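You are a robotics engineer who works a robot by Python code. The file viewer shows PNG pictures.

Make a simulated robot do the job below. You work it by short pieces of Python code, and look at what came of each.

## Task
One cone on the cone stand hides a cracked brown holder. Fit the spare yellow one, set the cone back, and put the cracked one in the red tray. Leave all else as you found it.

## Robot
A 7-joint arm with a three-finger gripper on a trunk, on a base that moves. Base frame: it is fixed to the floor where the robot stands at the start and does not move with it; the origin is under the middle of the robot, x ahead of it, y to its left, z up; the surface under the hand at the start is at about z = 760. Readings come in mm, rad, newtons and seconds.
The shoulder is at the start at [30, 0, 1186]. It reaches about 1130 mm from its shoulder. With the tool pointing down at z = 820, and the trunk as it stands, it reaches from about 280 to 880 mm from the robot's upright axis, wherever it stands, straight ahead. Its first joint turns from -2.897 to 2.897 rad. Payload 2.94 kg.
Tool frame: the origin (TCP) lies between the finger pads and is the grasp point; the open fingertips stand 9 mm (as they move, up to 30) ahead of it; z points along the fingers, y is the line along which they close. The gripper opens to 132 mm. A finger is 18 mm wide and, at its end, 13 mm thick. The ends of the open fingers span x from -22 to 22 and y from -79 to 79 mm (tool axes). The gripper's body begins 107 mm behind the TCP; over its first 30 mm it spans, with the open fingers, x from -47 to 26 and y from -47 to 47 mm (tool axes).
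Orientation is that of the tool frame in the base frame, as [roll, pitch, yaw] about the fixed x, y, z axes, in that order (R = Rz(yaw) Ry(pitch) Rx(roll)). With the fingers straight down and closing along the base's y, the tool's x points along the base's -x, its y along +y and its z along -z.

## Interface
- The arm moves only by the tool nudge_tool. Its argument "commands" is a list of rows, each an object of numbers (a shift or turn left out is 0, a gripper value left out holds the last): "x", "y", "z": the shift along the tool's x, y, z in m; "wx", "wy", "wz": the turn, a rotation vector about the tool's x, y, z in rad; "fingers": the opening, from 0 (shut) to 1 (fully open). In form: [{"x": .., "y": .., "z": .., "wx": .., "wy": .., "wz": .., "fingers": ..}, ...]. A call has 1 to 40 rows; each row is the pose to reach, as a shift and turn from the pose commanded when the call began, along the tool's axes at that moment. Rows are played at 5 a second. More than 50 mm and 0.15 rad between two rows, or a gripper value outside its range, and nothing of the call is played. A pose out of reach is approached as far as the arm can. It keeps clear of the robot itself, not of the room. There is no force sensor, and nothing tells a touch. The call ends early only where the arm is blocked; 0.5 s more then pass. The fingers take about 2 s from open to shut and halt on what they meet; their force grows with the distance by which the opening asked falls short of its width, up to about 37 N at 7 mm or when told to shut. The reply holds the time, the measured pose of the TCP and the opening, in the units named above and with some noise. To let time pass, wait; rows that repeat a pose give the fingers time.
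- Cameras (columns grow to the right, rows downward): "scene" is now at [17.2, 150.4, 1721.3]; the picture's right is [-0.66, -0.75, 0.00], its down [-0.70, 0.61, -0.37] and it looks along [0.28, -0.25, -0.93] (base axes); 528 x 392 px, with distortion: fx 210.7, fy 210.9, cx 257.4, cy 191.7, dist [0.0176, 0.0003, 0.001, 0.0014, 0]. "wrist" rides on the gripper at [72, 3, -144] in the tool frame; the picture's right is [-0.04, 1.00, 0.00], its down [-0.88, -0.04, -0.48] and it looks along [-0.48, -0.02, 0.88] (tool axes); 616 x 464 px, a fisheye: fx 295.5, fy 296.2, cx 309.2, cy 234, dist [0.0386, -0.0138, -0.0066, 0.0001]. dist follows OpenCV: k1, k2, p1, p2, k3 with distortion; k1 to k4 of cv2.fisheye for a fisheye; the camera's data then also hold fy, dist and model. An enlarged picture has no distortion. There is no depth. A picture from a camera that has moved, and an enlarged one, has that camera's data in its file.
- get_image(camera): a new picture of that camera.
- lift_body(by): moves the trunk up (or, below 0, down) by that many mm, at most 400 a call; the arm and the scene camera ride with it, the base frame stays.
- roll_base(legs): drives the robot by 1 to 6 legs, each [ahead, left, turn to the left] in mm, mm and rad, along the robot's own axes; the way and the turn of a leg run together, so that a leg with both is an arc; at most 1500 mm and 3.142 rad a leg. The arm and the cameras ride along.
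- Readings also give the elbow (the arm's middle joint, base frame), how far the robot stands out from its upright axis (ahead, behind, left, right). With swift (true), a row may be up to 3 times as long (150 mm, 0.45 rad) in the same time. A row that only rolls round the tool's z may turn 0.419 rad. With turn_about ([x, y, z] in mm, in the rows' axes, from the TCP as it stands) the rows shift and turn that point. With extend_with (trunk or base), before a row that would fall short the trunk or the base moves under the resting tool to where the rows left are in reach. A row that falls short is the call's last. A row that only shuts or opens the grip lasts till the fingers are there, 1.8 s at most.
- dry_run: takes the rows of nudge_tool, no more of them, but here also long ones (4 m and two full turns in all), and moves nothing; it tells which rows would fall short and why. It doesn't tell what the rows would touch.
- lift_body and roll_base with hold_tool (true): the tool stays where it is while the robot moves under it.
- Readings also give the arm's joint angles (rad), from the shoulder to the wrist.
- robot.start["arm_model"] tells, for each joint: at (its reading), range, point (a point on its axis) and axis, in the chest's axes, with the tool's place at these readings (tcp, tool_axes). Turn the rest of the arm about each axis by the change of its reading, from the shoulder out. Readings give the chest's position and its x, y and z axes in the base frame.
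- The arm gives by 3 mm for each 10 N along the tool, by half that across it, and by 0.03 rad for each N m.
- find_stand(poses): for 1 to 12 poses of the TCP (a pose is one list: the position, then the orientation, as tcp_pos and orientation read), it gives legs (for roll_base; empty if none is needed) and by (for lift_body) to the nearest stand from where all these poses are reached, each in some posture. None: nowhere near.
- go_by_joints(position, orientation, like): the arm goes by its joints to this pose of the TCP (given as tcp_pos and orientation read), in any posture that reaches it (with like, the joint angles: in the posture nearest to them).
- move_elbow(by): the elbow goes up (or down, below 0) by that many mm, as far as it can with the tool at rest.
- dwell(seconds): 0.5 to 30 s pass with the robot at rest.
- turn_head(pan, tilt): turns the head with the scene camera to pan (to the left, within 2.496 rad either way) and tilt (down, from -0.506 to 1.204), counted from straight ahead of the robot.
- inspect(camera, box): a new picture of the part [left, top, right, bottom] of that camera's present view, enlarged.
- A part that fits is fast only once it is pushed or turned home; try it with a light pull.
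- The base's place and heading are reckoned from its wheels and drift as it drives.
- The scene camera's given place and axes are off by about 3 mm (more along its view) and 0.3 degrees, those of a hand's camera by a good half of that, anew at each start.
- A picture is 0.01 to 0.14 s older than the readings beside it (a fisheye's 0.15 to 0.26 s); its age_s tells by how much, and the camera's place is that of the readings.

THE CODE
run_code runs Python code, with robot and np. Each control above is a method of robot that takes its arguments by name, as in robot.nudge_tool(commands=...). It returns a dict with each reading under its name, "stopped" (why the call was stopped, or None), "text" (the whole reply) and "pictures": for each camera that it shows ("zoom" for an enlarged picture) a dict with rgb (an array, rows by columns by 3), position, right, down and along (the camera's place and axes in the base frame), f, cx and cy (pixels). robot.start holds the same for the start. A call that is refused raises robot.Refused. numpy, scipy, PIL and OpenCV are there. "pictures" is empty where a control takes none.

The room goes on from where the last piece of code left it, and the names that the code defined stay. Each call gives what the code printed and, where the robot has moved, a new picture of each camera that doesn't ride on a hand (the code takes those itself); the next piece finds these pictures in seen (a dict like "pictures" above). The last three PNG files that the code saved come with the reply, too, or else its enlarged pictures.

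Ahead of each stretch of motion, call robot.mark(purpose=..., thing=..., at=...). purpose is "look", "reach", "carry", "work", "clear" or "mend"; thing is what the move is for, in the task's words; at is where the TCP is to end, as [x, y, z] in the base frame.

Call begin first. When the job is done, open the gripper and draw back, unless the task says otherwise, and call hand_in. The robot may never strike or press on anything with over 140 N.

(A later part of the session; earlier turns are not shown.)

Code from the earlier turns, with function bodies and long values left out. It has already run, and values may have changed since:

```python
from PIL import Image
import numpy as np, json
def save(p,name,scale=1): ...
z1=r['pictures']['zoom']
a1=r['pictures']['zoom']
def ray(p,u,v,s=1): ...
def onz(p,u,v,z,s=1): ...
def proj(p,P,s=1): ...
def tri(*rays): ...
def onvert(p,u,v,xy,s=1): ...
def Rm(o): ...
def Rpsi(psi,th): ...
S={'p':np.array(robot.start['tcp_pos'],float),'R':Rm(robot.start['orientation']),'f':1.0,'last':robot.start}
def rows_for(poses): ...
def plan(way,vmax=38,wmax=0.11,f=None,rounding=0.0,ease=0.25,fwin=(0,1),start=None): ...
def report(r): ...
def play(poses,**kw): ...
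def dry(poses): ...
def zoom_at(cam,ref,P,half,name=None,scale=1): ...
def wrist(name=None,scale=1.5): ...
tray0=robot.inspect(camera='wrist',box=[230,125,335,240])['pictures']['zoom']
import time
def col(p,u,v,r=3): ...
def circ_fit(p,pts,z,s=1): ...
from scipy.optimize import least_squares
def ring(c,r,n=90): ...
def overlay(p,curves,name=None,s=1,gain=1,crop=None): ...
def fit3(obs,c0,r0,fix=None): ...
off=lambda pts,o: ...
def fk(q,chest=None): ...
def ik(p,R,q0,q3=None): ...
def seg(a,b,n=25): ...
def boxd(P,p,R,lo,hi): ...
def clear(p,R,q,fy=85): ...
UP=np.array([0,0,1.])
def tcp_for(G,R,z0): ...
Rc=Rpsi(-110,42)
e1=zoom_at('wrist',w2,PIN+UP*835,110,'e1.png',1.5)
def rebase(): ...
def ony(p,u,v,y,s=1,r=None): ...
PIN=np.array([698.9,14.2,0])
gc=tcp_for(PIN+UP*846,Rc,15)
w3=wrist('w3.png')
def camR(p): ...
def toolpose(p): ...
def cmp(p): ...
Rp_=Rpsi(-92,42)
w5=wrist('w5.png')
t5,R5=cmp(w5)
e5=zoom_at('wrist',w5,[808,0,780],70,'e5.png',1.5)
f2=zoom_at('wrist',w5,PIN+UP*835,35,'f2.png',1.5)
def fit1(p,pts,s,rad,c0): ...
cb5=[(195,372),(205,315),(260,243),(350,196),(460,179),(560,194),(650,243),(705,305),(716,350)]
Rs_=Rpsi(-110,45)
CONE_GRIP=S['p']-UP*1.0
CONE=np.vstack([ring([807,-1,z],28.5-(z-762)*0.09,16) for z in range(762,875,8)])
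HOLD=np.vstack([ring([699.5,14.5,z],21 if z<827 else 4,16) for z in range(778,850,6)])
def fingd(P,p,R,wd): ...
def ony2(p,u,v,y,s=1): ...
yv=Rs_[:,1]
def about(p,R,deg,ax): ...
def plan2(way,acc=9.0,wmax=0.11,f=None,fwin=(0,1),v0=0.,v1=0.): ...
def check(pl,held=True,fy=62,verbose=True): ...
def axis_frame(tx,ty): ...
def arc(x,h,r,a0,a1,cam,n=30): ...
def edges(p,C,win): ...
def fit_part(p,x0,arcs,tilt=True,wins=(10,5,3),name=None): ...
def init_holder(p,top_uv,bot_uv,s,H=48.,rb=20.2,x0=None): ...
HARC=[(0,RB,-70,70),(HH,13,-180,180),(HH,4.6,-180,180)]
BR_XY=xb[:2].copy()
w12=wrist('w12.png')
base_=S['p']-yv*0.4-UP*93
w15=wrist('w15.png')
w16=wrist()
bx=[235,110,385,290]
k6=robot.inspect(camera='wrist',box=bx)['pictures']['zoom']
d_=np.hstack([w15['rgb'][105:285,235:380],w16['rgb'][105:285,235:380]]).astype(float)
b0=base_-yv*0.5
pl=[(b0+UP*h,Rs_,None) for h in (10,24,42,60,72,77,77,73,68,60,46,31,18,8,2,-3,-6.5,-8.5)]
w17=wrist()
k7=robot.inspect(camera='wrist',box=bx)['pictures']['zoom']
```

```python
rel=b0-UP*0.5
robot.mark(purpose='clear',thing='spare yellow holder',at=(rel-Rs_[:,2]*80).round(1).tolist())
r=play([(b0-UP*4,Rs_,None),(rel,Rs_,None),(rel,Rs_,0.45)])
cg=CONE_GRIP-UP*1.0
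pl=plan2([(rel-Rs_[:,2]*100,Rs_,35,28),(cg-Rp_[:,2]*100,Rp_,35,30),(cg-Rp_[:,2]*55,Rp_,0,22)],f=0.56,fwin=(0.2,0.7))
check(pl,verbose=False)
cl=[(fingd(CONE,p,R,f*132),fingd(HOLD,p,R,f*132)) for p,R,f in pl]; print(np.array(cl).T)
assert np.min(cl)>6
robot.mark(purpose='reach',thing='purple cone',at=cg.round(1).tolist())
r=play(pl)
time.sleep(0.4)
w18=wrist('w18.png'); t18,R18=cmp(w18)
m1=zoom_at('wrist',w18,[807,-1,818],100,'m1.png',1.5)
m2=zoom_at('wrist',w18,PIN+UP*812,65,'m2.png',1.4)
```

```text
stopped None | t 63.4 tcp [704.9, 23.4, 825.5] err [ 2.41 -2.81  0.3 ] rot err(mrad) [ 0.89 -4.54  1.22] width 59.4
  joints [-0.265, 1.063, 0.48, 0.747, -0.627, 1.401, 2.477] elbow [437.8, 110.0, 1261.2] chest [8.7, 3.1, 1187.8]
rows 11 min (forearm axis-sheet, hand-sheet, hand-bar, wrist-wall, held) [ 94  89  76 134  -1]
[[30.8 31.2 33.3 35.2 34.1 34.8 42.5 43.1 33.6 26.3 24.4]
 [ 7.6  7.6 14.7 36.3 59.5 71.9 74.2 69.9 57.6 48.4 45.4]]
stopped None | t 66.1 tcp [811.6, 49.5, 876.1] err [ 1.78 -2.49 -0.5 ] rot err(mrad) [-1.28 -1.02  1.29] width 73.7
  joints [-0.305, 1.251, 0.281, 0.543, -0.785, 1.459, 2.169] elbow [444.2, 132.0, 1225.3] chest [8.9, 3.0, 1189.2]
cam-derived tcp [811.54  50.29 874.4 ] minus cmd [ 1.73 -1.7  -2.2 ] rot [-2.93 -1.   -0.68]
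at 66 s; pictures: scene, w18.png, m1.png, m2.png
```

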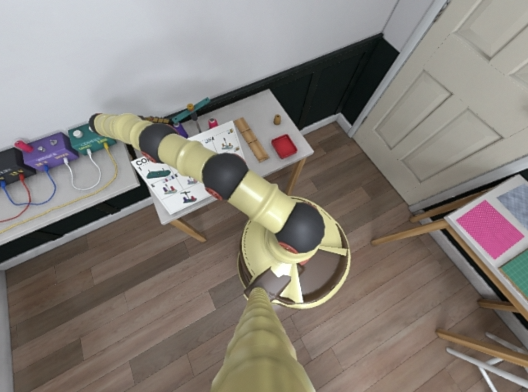

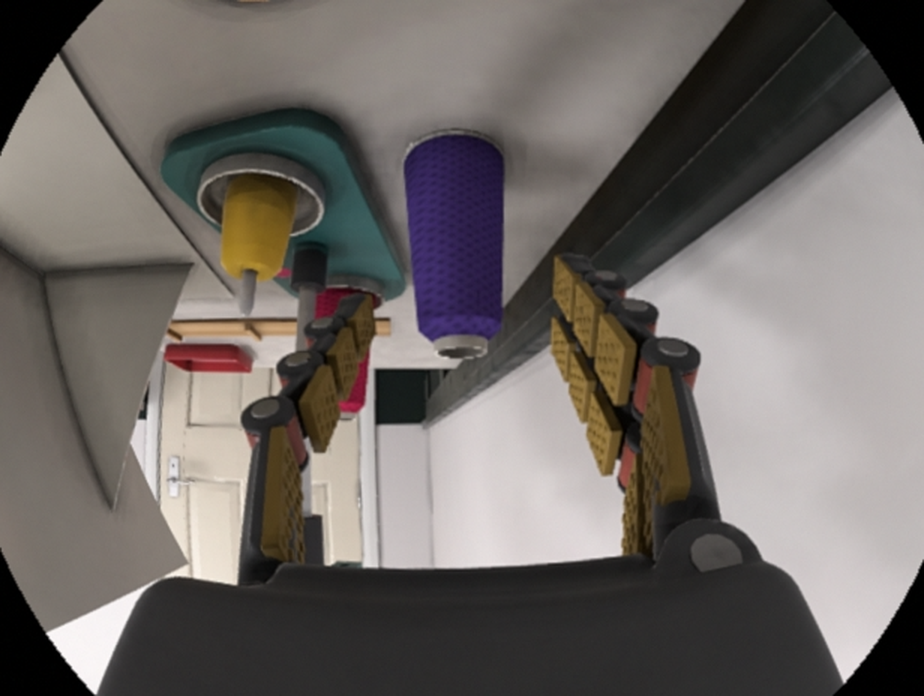

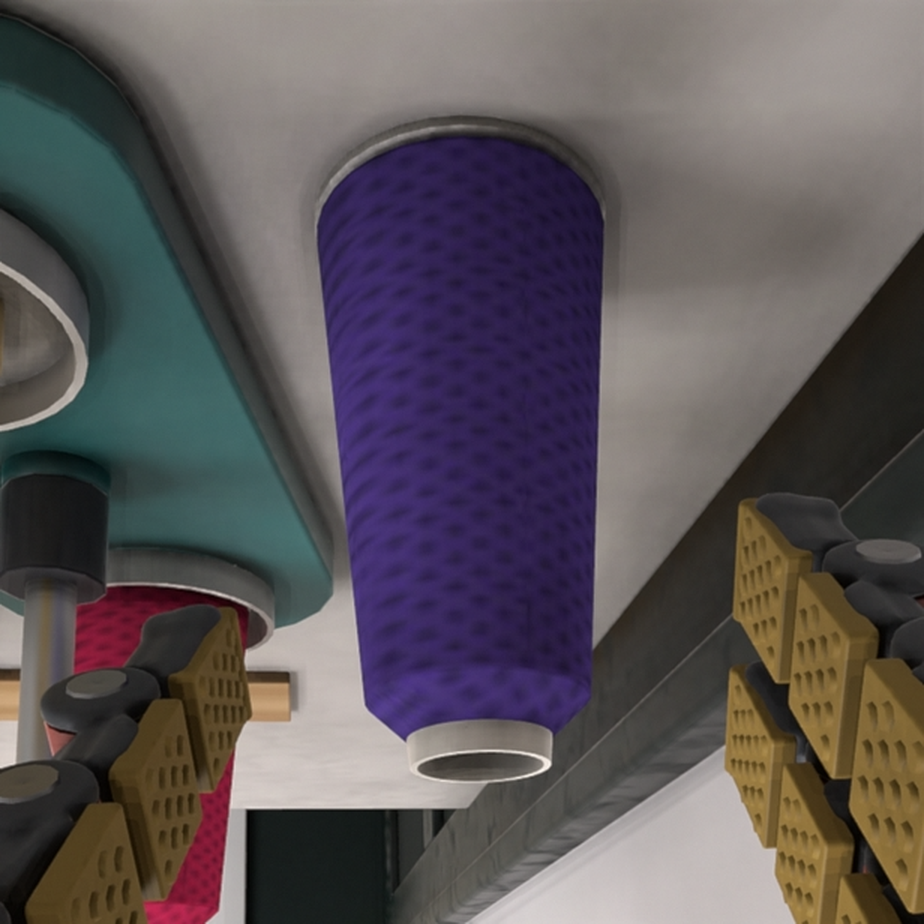

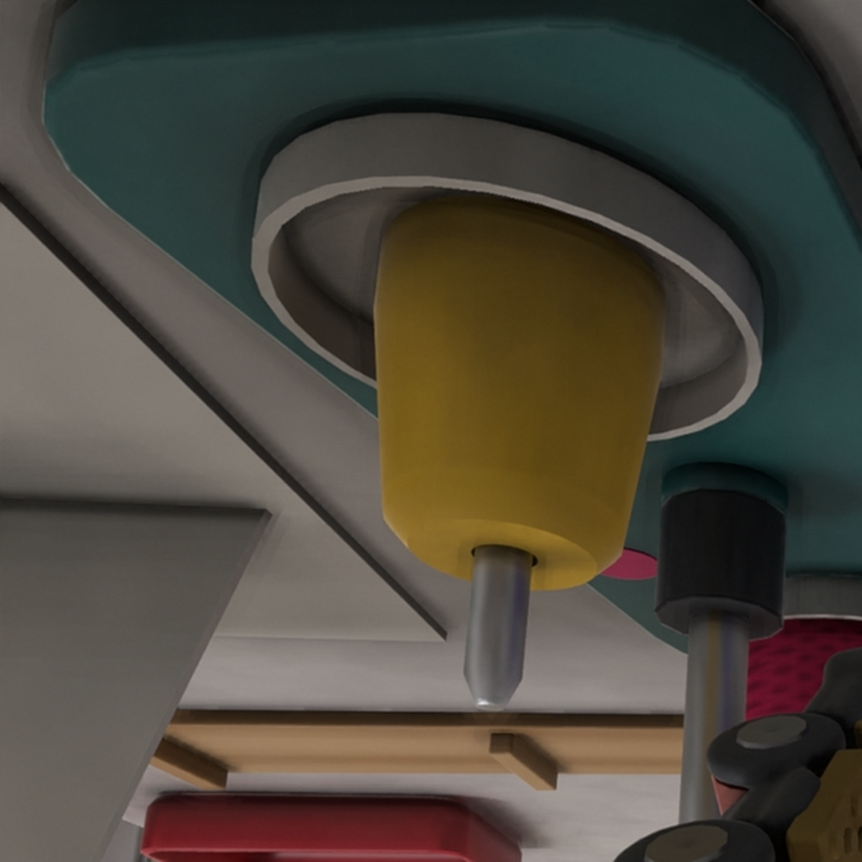

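```python
CH,CRB=110.3,28.7
# in-hand reference from the first grip (bottom arc in e5, tube top in the same frame)
def cone_from(p,bot,s,top_p,top_uv,ts,x0):
    def res(x):
        Q=np.array([onz(p,u,v,x[2],s) for u,v in bot])[:,:2]
        return np.r_[np.linalg.norm(Q-x[:2],axis=1)-CRB,(proj(top_p,x+UP*CH,ts)[0]-top_uv)*0.5]
    o=least_squares(res,x0); return o.x,o.fun[-2:]
ref,e_=cone_from(e5,cb5,1.5,w5,(467,429),1.5,[807,-1,762]); CONE_TOOL=R5.T@(ref-t5); print('first grip',ref,CONE_TOOL,e_)
botm=[(314,218),(325,185),(360,149),(410,125),(460,117),(510,124),(560,146),(595,180),(606,210)]
now,e_=cone_from(m1,botm,1.5,m1,(481,766),1.5,[807,-1,762]); print('now',now,e_)
cg2=S['p']+(now-R18@CONE_TOOL-t18); print(cg2,cg)
```

```text
first grip [807.26  -0.74 762.43] [51.19 -0.46 59.62] [-0.94 -0.02]
now [807.27  -0.48 757.87] [-0.54  0.03]
[806.28  11.48 837.98] [808.39  11.14 839.8 ]
at 66 s; pictures: none, as the robot has not moved
```

```python
pl=plan2([(cg2,Rp_,0,20)],acc=8,f=0.5,fwin=(0.3,1))+[(cg2,Rp_,0.318)]*3
robot.mark(purpose='reach',thing='purple cone',at=cg2.round(1).tolist())
r=play(pl)
assert 45<r['width']<50
over=gc+UP*87
pl=plan2([(np.r_[cg2[:2]+[-4,0],over[2]+1],Rp_,42,26),(over,Rc,0,26)])
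check(pl,verbose=False,fy=55)
for p,R,f in pl: print((p+R@CONE_TOOL).round(0),end=' ')
robot.mark(purpose='carry',thing='purple cone',at=over.round(1).tolist())
r=play(pl)
time.sleep(0.4)
w19=wrist('w19.png'); t19,R19=cmp(w19)
m3=zoom_at('wrist',w19,PIN+UP*830,90,'m3.png',1.5)
```

```text
stopped None | t 69.3 tcp [808.7, 9.1, 837.0] err [ 2.42 -2.38 -0.98] rot err(mrad) [-1.32 -2.36  5.78] width 47.9
  joints [-0.258, 1.262, 0.298, 0.599, -0.815, 1.368, 2.197] elbow [450.2, 114.4, 1216.6] chest [8.8, 2.5, 1189.2]
rows 11 min (forearm axis-sheet, hand-sheet, hand-bar, wrist-wall, held) [107  76  21 128 -10]
[805.   1. 764.] [805.   1. 776.] [804.   1. 795.] [803.   1. 819.] [799.   2. 843.] [783.   4. 861.] [759.   7. 866.] [735.  10. 865.] [715.  13. 865.] [703.  15. 865.] [699.  15. 865.] stopped None | t 72.0 tcp [704.2, 23.4, 941.9] err [ 1.49 -1.27 -1.14] rot err(mrad) [ 0.58 -0.63  1.71] width 47.9
  joints [-0.274, 0.913, 0.422, 0.864, -0.648, 1.52, 2.428] elbow [417.6, 112.9, 1336.4] chest [8.5, 2.5, 1189.2]
cam-derived tcp [703.99  23.35 941.7 ] minus cmd [ 1.28 -1.33 -1.33] rot [1.13 0.22 2.23]
at 72 s; pictures: scene, w19.png, m3.png
```

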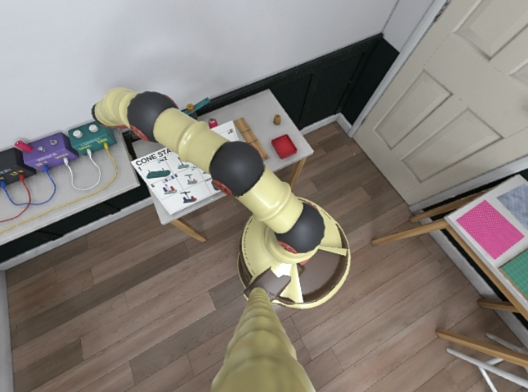

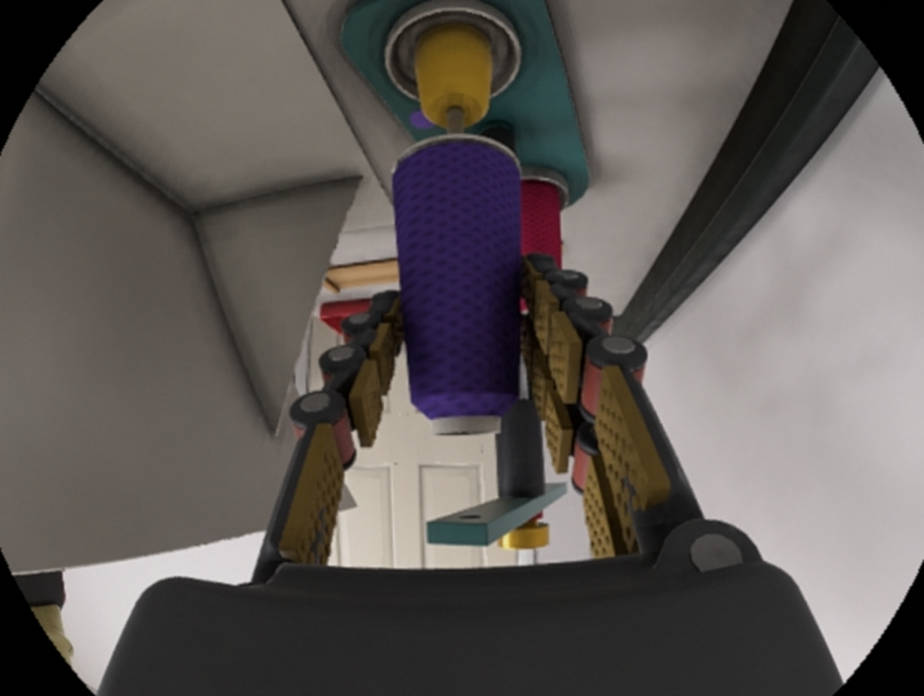

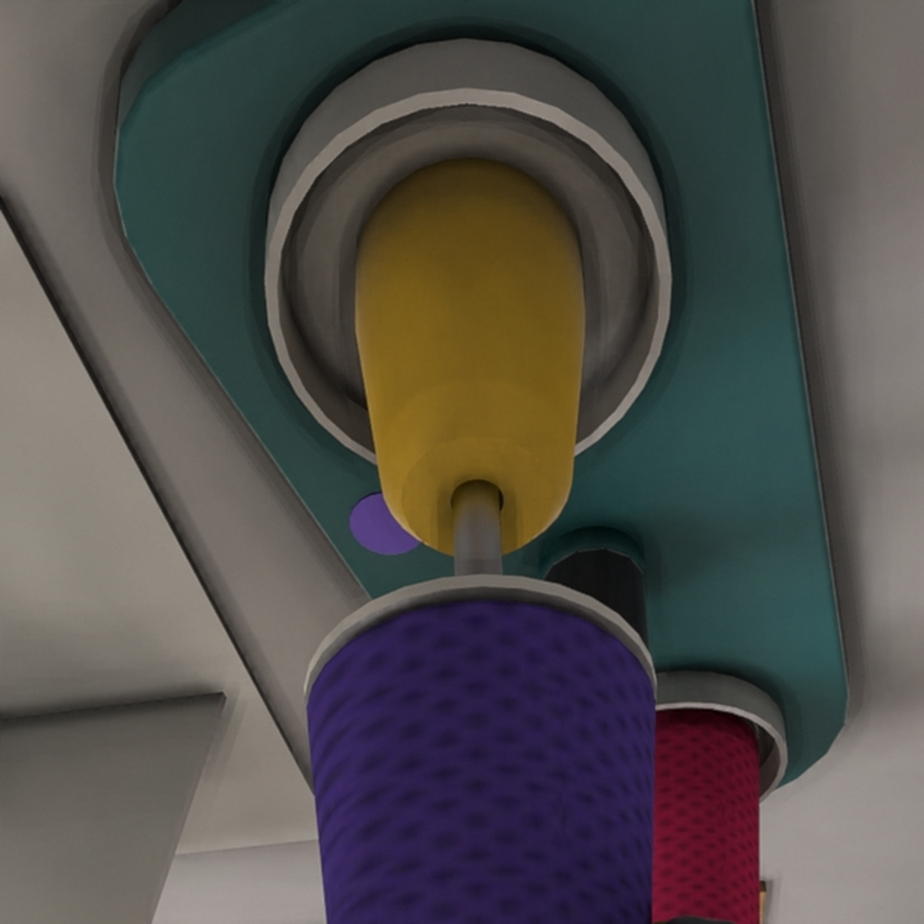

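```python
cb19=[(304,690),(320,648),(368,608),(425,583),(480,575),(540,582),(600,607),(640,643),(656,685)]
cn,e_=cone_from(m3,cb19,1.5,w19,(467,433),1.5,[700,14,864]); print('cone',cn,R19.T@(cn-t19),e_)
rim19=[(272,275),(297,190),(368,124),(468,97),(568,126),(638,193),(663,275),(648,360),(590,440),(358,440),(290,355)]
dc,_=fit1(m3,rim19,1.5,35.0,[699,14,786]); print('dish',dc)
dxy=np.r_[dc[:2]-cn[:2],0]; drop=cn[2]-(dc[2]-8.5); print(dxy,drop)
assert np.linalg.norm(dxy)<4 and 83<drop<93
cs=S['p']+dxy*0.7-UP*drop
robot.mark(purpose='carry',thing='purple cone',at=cs.round(1).tolist())
pl=plan2([(cs+UP*(drop-25),Rc,8,16),(cs+UP*7,Rc,0,16)],acc=7,v1=7)+[(cs+UP*h,Rc,None) for h in (2,-1,-3)]
r=play(pl)
time.sleep(0.4)
w20=wrist('w20.png'); t20,R20=cmp(w20)
m4=zoom_at('wrist',w20,PIN+UP*830,130,'m4.png',1.5)
d_=np.hstack([w3['rgb'][60:300,230:385],w20['rgb'][60:300,230:385]]).astype(float)
Image.fromarray(np.clip(d_*1.5,0,255).astype(np.uint8)).resize((1240,960),Image.BICUBIC).save('h2.png')
```

```text
cone [700.1   14.56 865.27] [50.33 -0.63 58.32] [-0.84 -0.  ]
dish [700.03  14.31 783.87]
[-0.07 -0.25  0.  ] 89.89952863963094
stopped None | t 74.1 tcp [705.3, 22.2, 854.1] err [ 2.64 -2.3   3.96] rot err(mrad) [-1.28 -2.8   1.68] width 47.9
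  joints [-0.274, 1.07, 0.422, 0.778, -0.654, 1.464, 2.471] elbow [436.5, 114.2, 1270.0] chest [5.2, 3.6, 1187.6]
cam-derived tcp [704.99  22.53 852.12] minus cmd [ 2.33 -1.97  1.99] rot [-2.69 -2.15  1.49]
at 74 s; pictures: scene, w20.png, m4.png, h2.png
```

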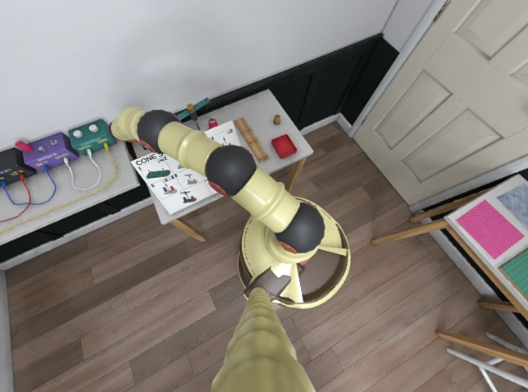

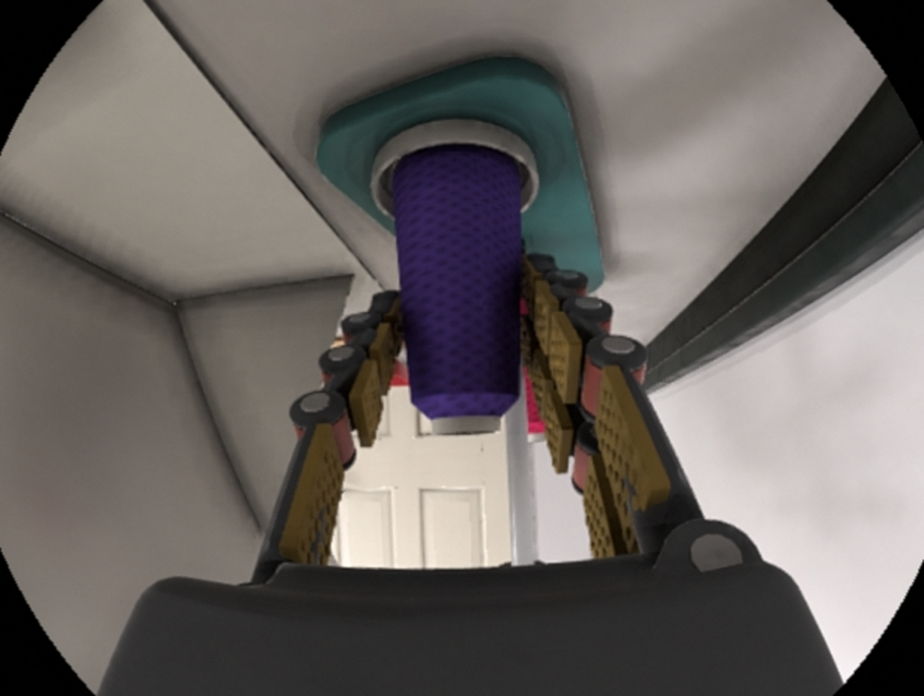

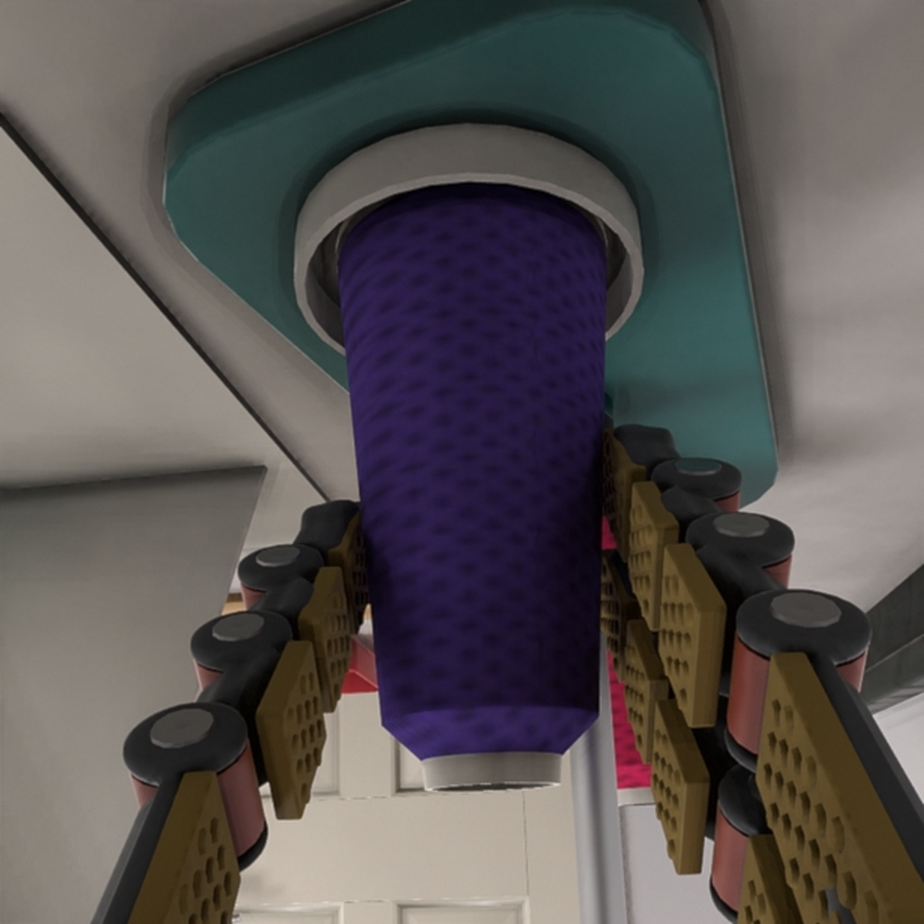

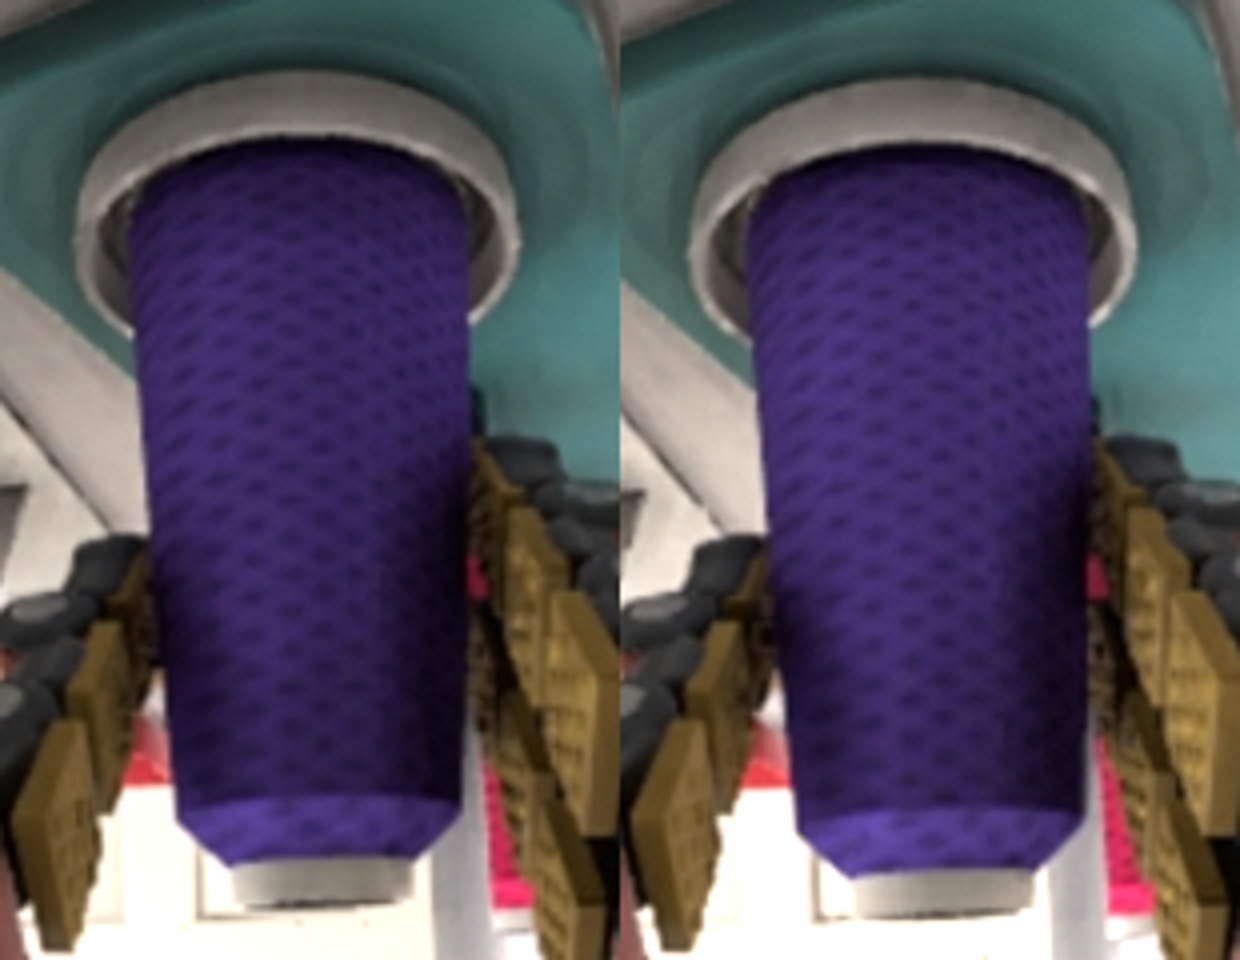

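```python
back=cs-Rc[:,2]*120
robot.mark(purpose='clear',thing='purple cone',at=back.round(1).tolist())
r=play([(cs-UP*0.5,Rc,None),(cs-UP*0.5,Rc,0.54)])
r=play(plan2([(back,Rc,0,30)]))
time.sleep(0.4)
w21=wrist('w21.png'); t21,R21=cmp(w21)
m5=zoom_at('wrist',w21,PIN+UP*835,100,'m5.png',1.5)
save(tray0,'tray0.png',1.5)
```

```text
stopped None | t 75.2 tcp [704.7, 21.9, 850.9] err [ 2.04 -2.6  -1.74] rot err(mrad) [-3.16 -2.12  4.69] width 71.3
  joints [-0.274, 1.066, 0.426, 0.78, -0.654, 1.463, 2.475] elbow [436.5, 114.2, 1270.0] chest [7.9, 2.4, 1188.0]
stopped None | t 77.2 tcp [734.3, 104.8, 932.4] err [ 1.14 -3.5  -1.03] rot err(mrad) [-3.16 -2.12  4.69] width 71.3
  joints [-0.361, 1.152, 0.267, 0.628, -0.606, 1.686, 2.4] elbow [432.6, 154.5, 1270.9] chest [7.5, 4.1, 1187.4]
cam-derived tcp [735.96 106.82 932.05] minus cmd [ 2.8  -1.47 -1.39] rot [-2.79 -0.18  3.26]
at 77 s; pictures: scene, w21.png, m5.png, tray0.png
```

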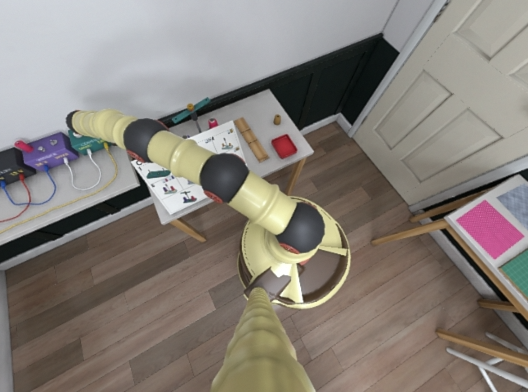

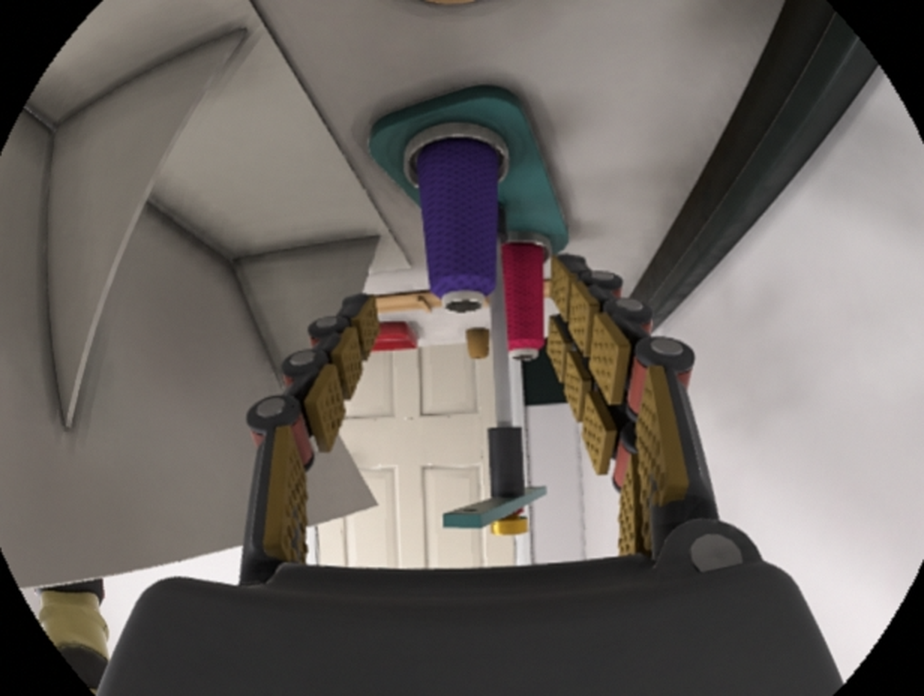

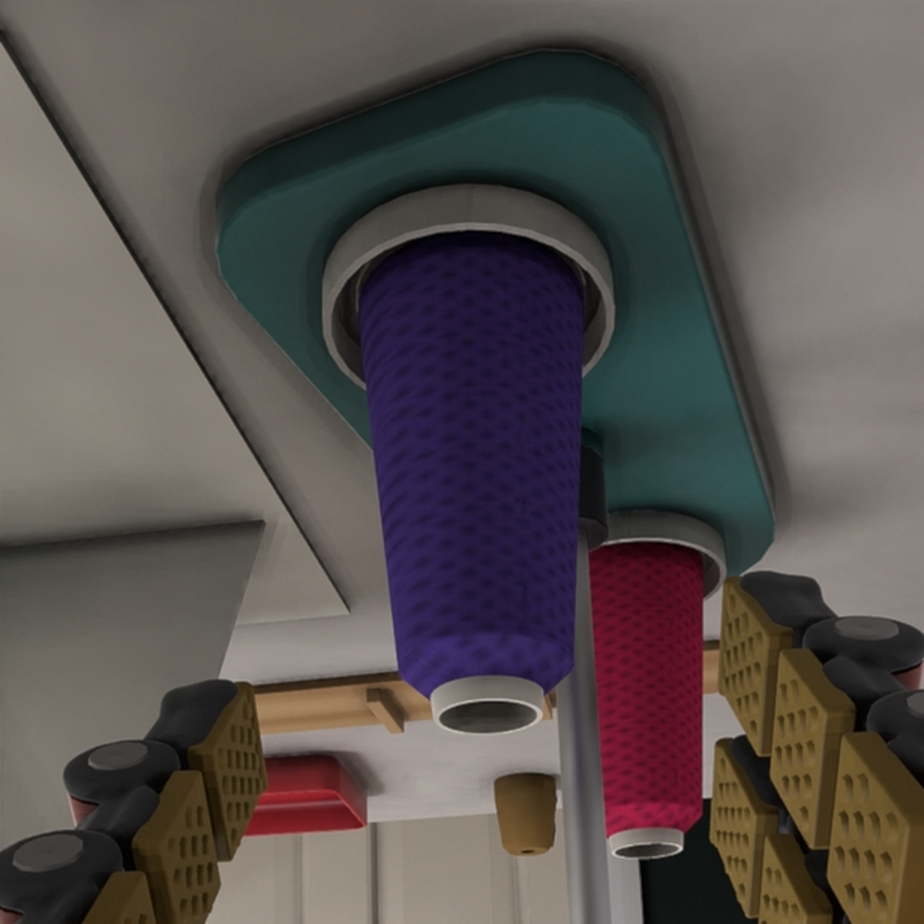

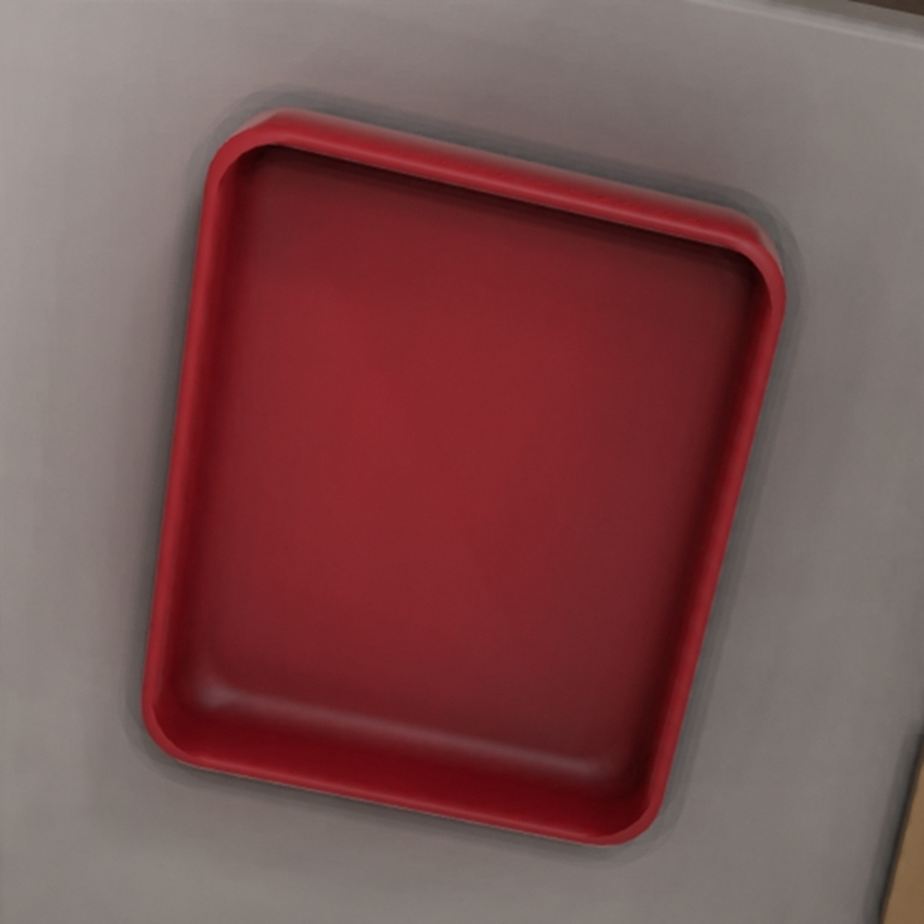

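```python
print('tube top now',onvert(m5,487,716,[700.3,14],1.5),'before',onvert(e1,475,723,[700.3,14],1.5))
for z in (782,786):
    C=np.array([onz(tray0,u,v,z,1.5) for u,v in [(220,135),(778,255),(645,845),(155,755)]]); print(z,C,C.mean(0),np.linalg.norm(C[0]-C[1]),np.linalg.norm(C[1]-C[2]))
print('rim z',onvert(f2,380,778,onz(tray0,720,540,784,1.5)[:2],1.5),onvert(f2,380,660,onz(tray0,720,540,784,1.5)[:2],1.5))
kb=zoom_at('wrist',w12,[548,-452,784],60) if False else None
Rv=Rpsi(-40,90)
OFFr=np.array([2.2,-1.3,-2.3])
gb=np.r_[BR_XY,808.0]-OFFr
way=[([748,120,1030],Rpsi(-106,47),40,40),([737,80,1150],Rpsi(-95,55),70,46),([600,-370,1140],Rpsi(-52,82),130,46),(gb+UP*120,Rv,50,44),(gb+UP*55,Rv,0,30)]
pl=plan2(way,f=0.5); check(pl,fy=62); d=dry(pl+[(gb,Rv,None),([402,-366,812],Rpsi(-40,90),None)])
```

```text
tube top now [701.02  13.73 885.47] before [700.53  13.92 886.92]
782 [[ 335.84 -399.58  782.  ]
 [ 359.68 -306.79  782.  ]
 [ 472.58 -335.32  782.  ]
 [ 449.12 -428.07  782.  ]] [ 404.31 -367.44  782.  ] 95.80160958659032 116.44267208988411
786 [[ 335.17 -398.76  786.  ]
 [ 358.77 -306.93  786.  ]
 [ 470.5  -335.16  786.  ]
 [ 447.29 -426.96  786.  ]] [ 402.93 -366.95  786.  ] 94.81523522791241 115.24377713915173
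rim z [ 415.34 -323.04  786.43] [ 413.28 -321.37  763.35]
[734. 109. 938.] [-0.36, 1.16, 0.26, 0.62, -0.6, 1.69, 2.39] (160, 80, 85, 170, 78)
[736. 110. 951.] [-0.36, 1.14, 0.26, 0.63, -0.6, 1.69, 2.38] (165, 80, 77, 170, 72)
[739. 113. 973.] [-0.36, 1.1, 0.26, 0.65, -0.59, 1.69, 2.35] (175, 79, 65, 171, 64)
[ 744.  116. 1003.] [-0.36, 1.05, 0.25, 0.66, -0.59, 1.69, 2.32] (193, 80, 56, 172, 62)
[ 746.  114. 1043.] [-0.36, 0.96, 0.26, 0.72, -0.58, 1.66, 2.27] (220, 83, 55, 177, 61)
[ 743.  101. 1086.] [-0.34, 0.83, 0.29, 0.81, -0.57, 1.6, 2.2] (252, 85, 69, 187, 51)
[ 736.   78. 1125.] [-0.31, 0.69, 0.32, 0.91, -0.56, 1.52, 2.1] (287, 100, 85, 196, 51)
[ 725.   40. 1146.] [-0.25, 0.55, 0.36, 1.03, -0.55, 1.41, 1.99] (308, 112, 88, 205, 55)
[ 712.   -3. 1148.] [-0.18, 0.45, 0.39, 1.13, -0.53, 1.3, 1.88] (312, 112, 84, 211, 47)
[ 698.  -47. 1147.] [-0.11, 0.37, 0.42, 1.22, -0.51, 1.21, 1.75] (313, 111, 68, 217, 33)
[ 685.  -91. 1146.] [-0.02, 0.31, 0.44, 1.28, -0.48, 1.12, 1.61] (314, 109, 66, 221, 35)
[ 672. -134. 1145.] [0.06, 0.26, 0.45, 1.33, -0.44, 1.05, 1.44] (315, 107, 72, 225, 53)
[ 658. -178. 1144.] [0.16, 0.23, 0.45, 1.37, -0.38, 0.99, 1.25] (317, 106, 84, 228, 60)
[ 645. -222. 1143.] [0.25, 0.23, 0.45, 1.38, -0.3, 0.95, 1.05] (318, 121, 89, 231, 86)
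[ 632. -265. 1142.] [0.35, 0.24, 0.44, 1.37, -0.23, 0.94, 0.85] (320, 148, 107, 232, 121)
[ 618. -307. 1133.] [0.44, 0.26, 0.43, 1.35, -0.15, 0.94, 0.64] (325, 169, 131, 234, 157)
[ 604. -346. 1114.] [0.52, 0.31, 0.43, 1.33, -0.09, 0.94, 0.46] (328, 182, 156, 235, 185)
[ 590. -378. 1086.] [0.59, 0.36, 0.43, 1.3, -0.04, 0.93, 0.31] (326, 190, 180, 237, 208)
[ 578. -402. 1052.] [0.64, 0.42, 0.44, 1.28, -0.02, 0.92, 0.2] (320, 198, 203, 239, 228)
[ 567. -419. 1013.] [0.67, 0.47, 0.46, 1.26, -0.0, 0.9, 0.11] (312, 194, 222, 241, 244)
[ 557. -434.  973.] [0.7, 0.54, 0.47, 1.23, 0.0, 0.87, 0.04] (307, 198, 240, 244, 263)
[ 550. -445.  936.] [0.72, 0.6, 0.48, 1.2, 0.01, 0.85, -0.01] (304, 204, 254, 245, 279)
[ 547. -450.  905.] [0.73, 0.64, 0.49, 1.18, 0.01, 0.82, -0.03] (301, 208, 259, 246, 289)
[ 546. -451.  883.] [0.73, 0.67, 0.5, 1.17, 0.01, 0.79, -0.04] (297, 210, 262, 246, 295)
[ 546. -451.  870.] [0.73, 0.69, 0.51, 1.16, 0.01, 0.78, -0.04] (295, 210, 263, 246, 298)
[ 546. -451.  865.] [0.73, 0.7, 0.51, 1.16, 0.01, 0.77, -0.04] (295, 210, 263, 246, 299)
rows 26 min (forearm axis-sheet, hand-sheet, hand-bar, wrist-wall, held) [160  79  55 170  33]
every row is in reach
at 77 s; pictures: scene
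```

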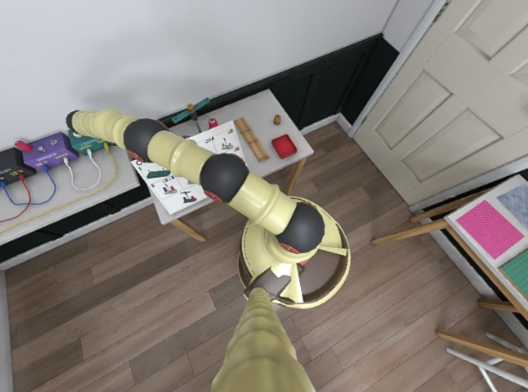

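```python
Rv=Rpsi(-25,90)
gb=np.r_[BR_XY,810.0]-OFFr
way=[([748,120,1030],Rpsi(-106,47),40,40),([737,80,1155],Rpsi(-95,55),70,46),([600,-370,1145],Rpsi(-42,82),130,46),(gb+UP*120,Rv,50,44),(gb+UP*50,Rv,0,30)]
pl=plan2(way,f=0.5); check(pl,fy=62,verbose=False)
robot.mark(purpose='reach',thing='cracked brown holder',at=gb.round(1).tolist())
r=play(pl)
time.sleep(0.4)
w22=wrist('w22.png'); t22,R22=cmp(w22)
n1=zoom_at('wrist',w22,np.r_[BR_XY,785],50,'n1.png',1.3)
xb3,e_=fit_part(n1,np.r_[BR_XY,759.5,0,0],HARC,tilt=False,wins=(25,12,5,3),name='o1.png'); print(xb3,e_)
```

```text
rows 27 min (forearm axis-sheet, hand-sheet, hand-bar, wrist-wall, held) [159  79  55 170  37]
stopped None | t 83.7 tcp [548.9, -453.3, 859.8] err [ 3.07 -2.6  -2.5 ] rot err(mrad) [ 8.15 -0.48  1.73] width 66.0
  joints [0.721, 0.696, 0.513, 1.161, 0.01, 0.77, -0.293] elbow [304.8, -242.7, 1397.5] chest [4.8, -4.0, 1188.4]
cam-derived tcp [ 548.52 -452.21  859.35] minus cmd [ 2.68 -1.5  -2.95] rot [ 6.14 -2.38  1.11]
[ 548.91 -453.3   753.76    0.      0.  ] 1.72
at 84 s; pictures: scene, w22.png, n1.png, o1.png
```

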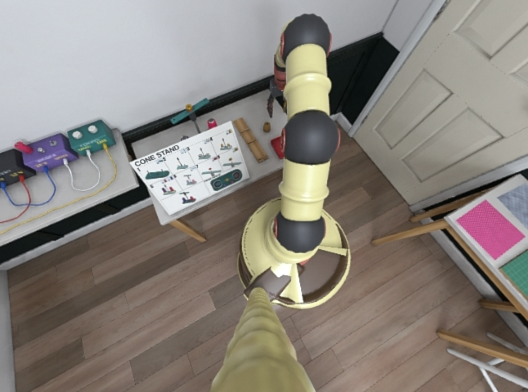

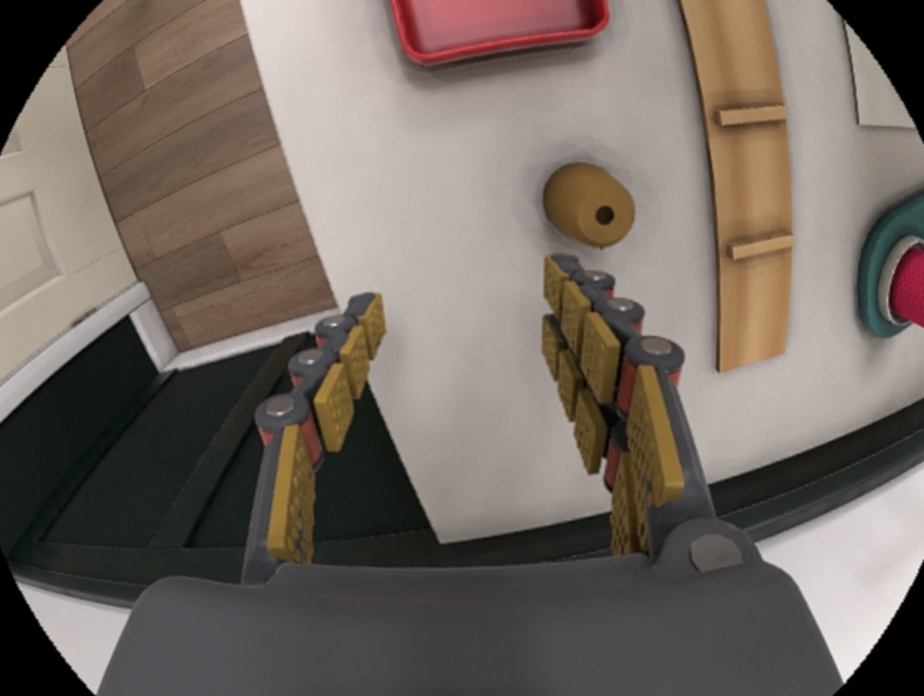

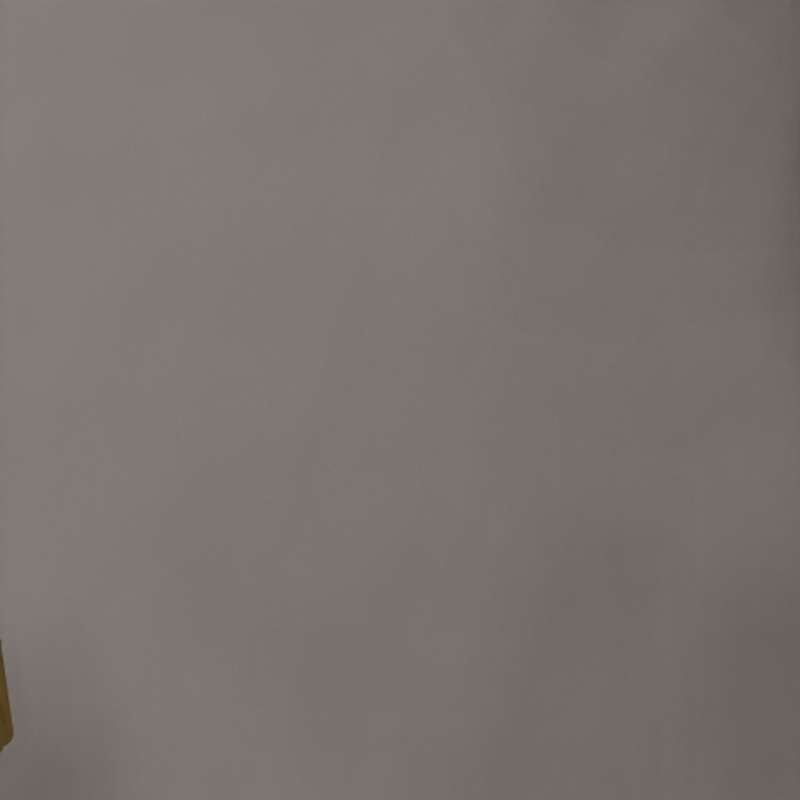

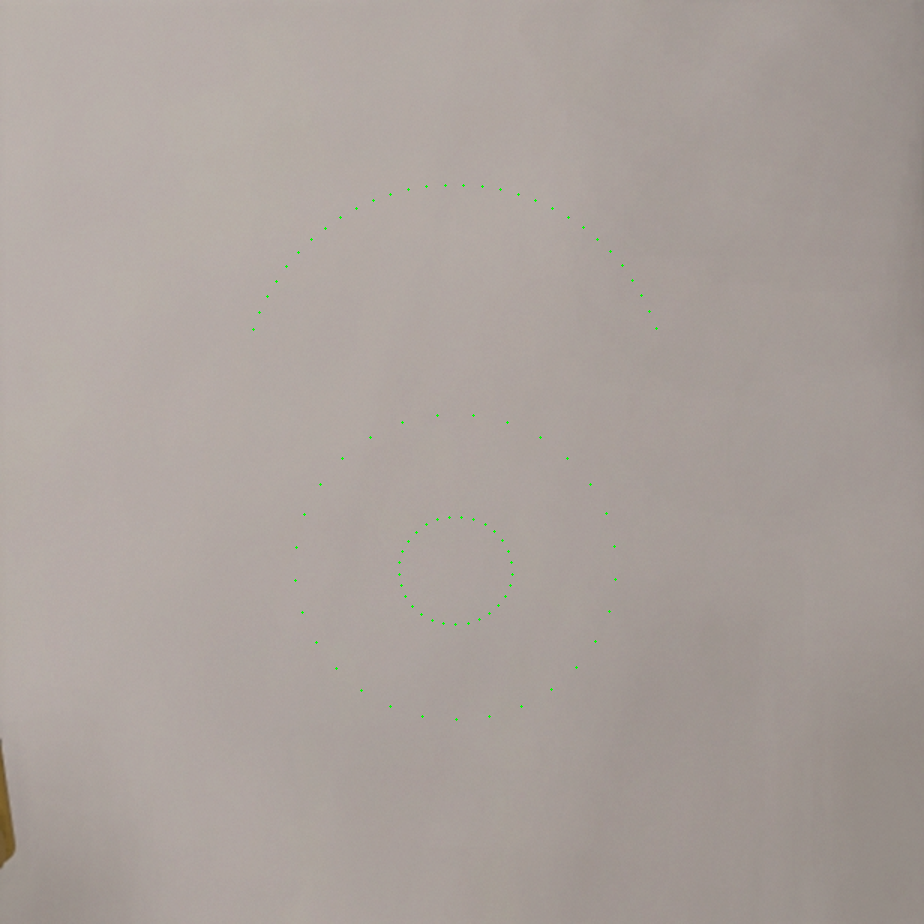

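```python
w23=wrist()
print('still?',np.abs(w23['rgb'].astype(float)-w22['rgb'])[100:170,355:430].mean())
P0=onz(w22,604,214,808,1.5); print(P0)
n1=zoom_at('wrist',w22,np.r_[P0[:2],785],50)
xb3,e_=fit_part(n1,np.r_[P0[:2],759.5,0,0],HARC,tilt=False,wins=(25,12,5,3),name='o1.png'); print(xb3,e_)
s1=robot.inspect(camera='scene',box=[120,80,320,230])['pictures']['zoom']
Image.fromarray(np.hstack([z1['rgb'],s1['rgb']])).resize((1584,590),Image.LANCZOS).save('s1.png')
s2=robot.inspect(camera='scene',box=[160,90,230,142])['pictures']['zoom']
Image.fromarray(np.hstack([a1['rgb'],s2['rgb']])).resize((1584,590),Image.LANCZOS).save('s2.png')
```

```text
still? 4.574539682539682
[ 545.39 -378.62  808.  ]
[ 546.61 -378.32  758.99    0.      0.  ] 0.22
at 84 s; pictures: o1.png, s1.png, s2.png
```

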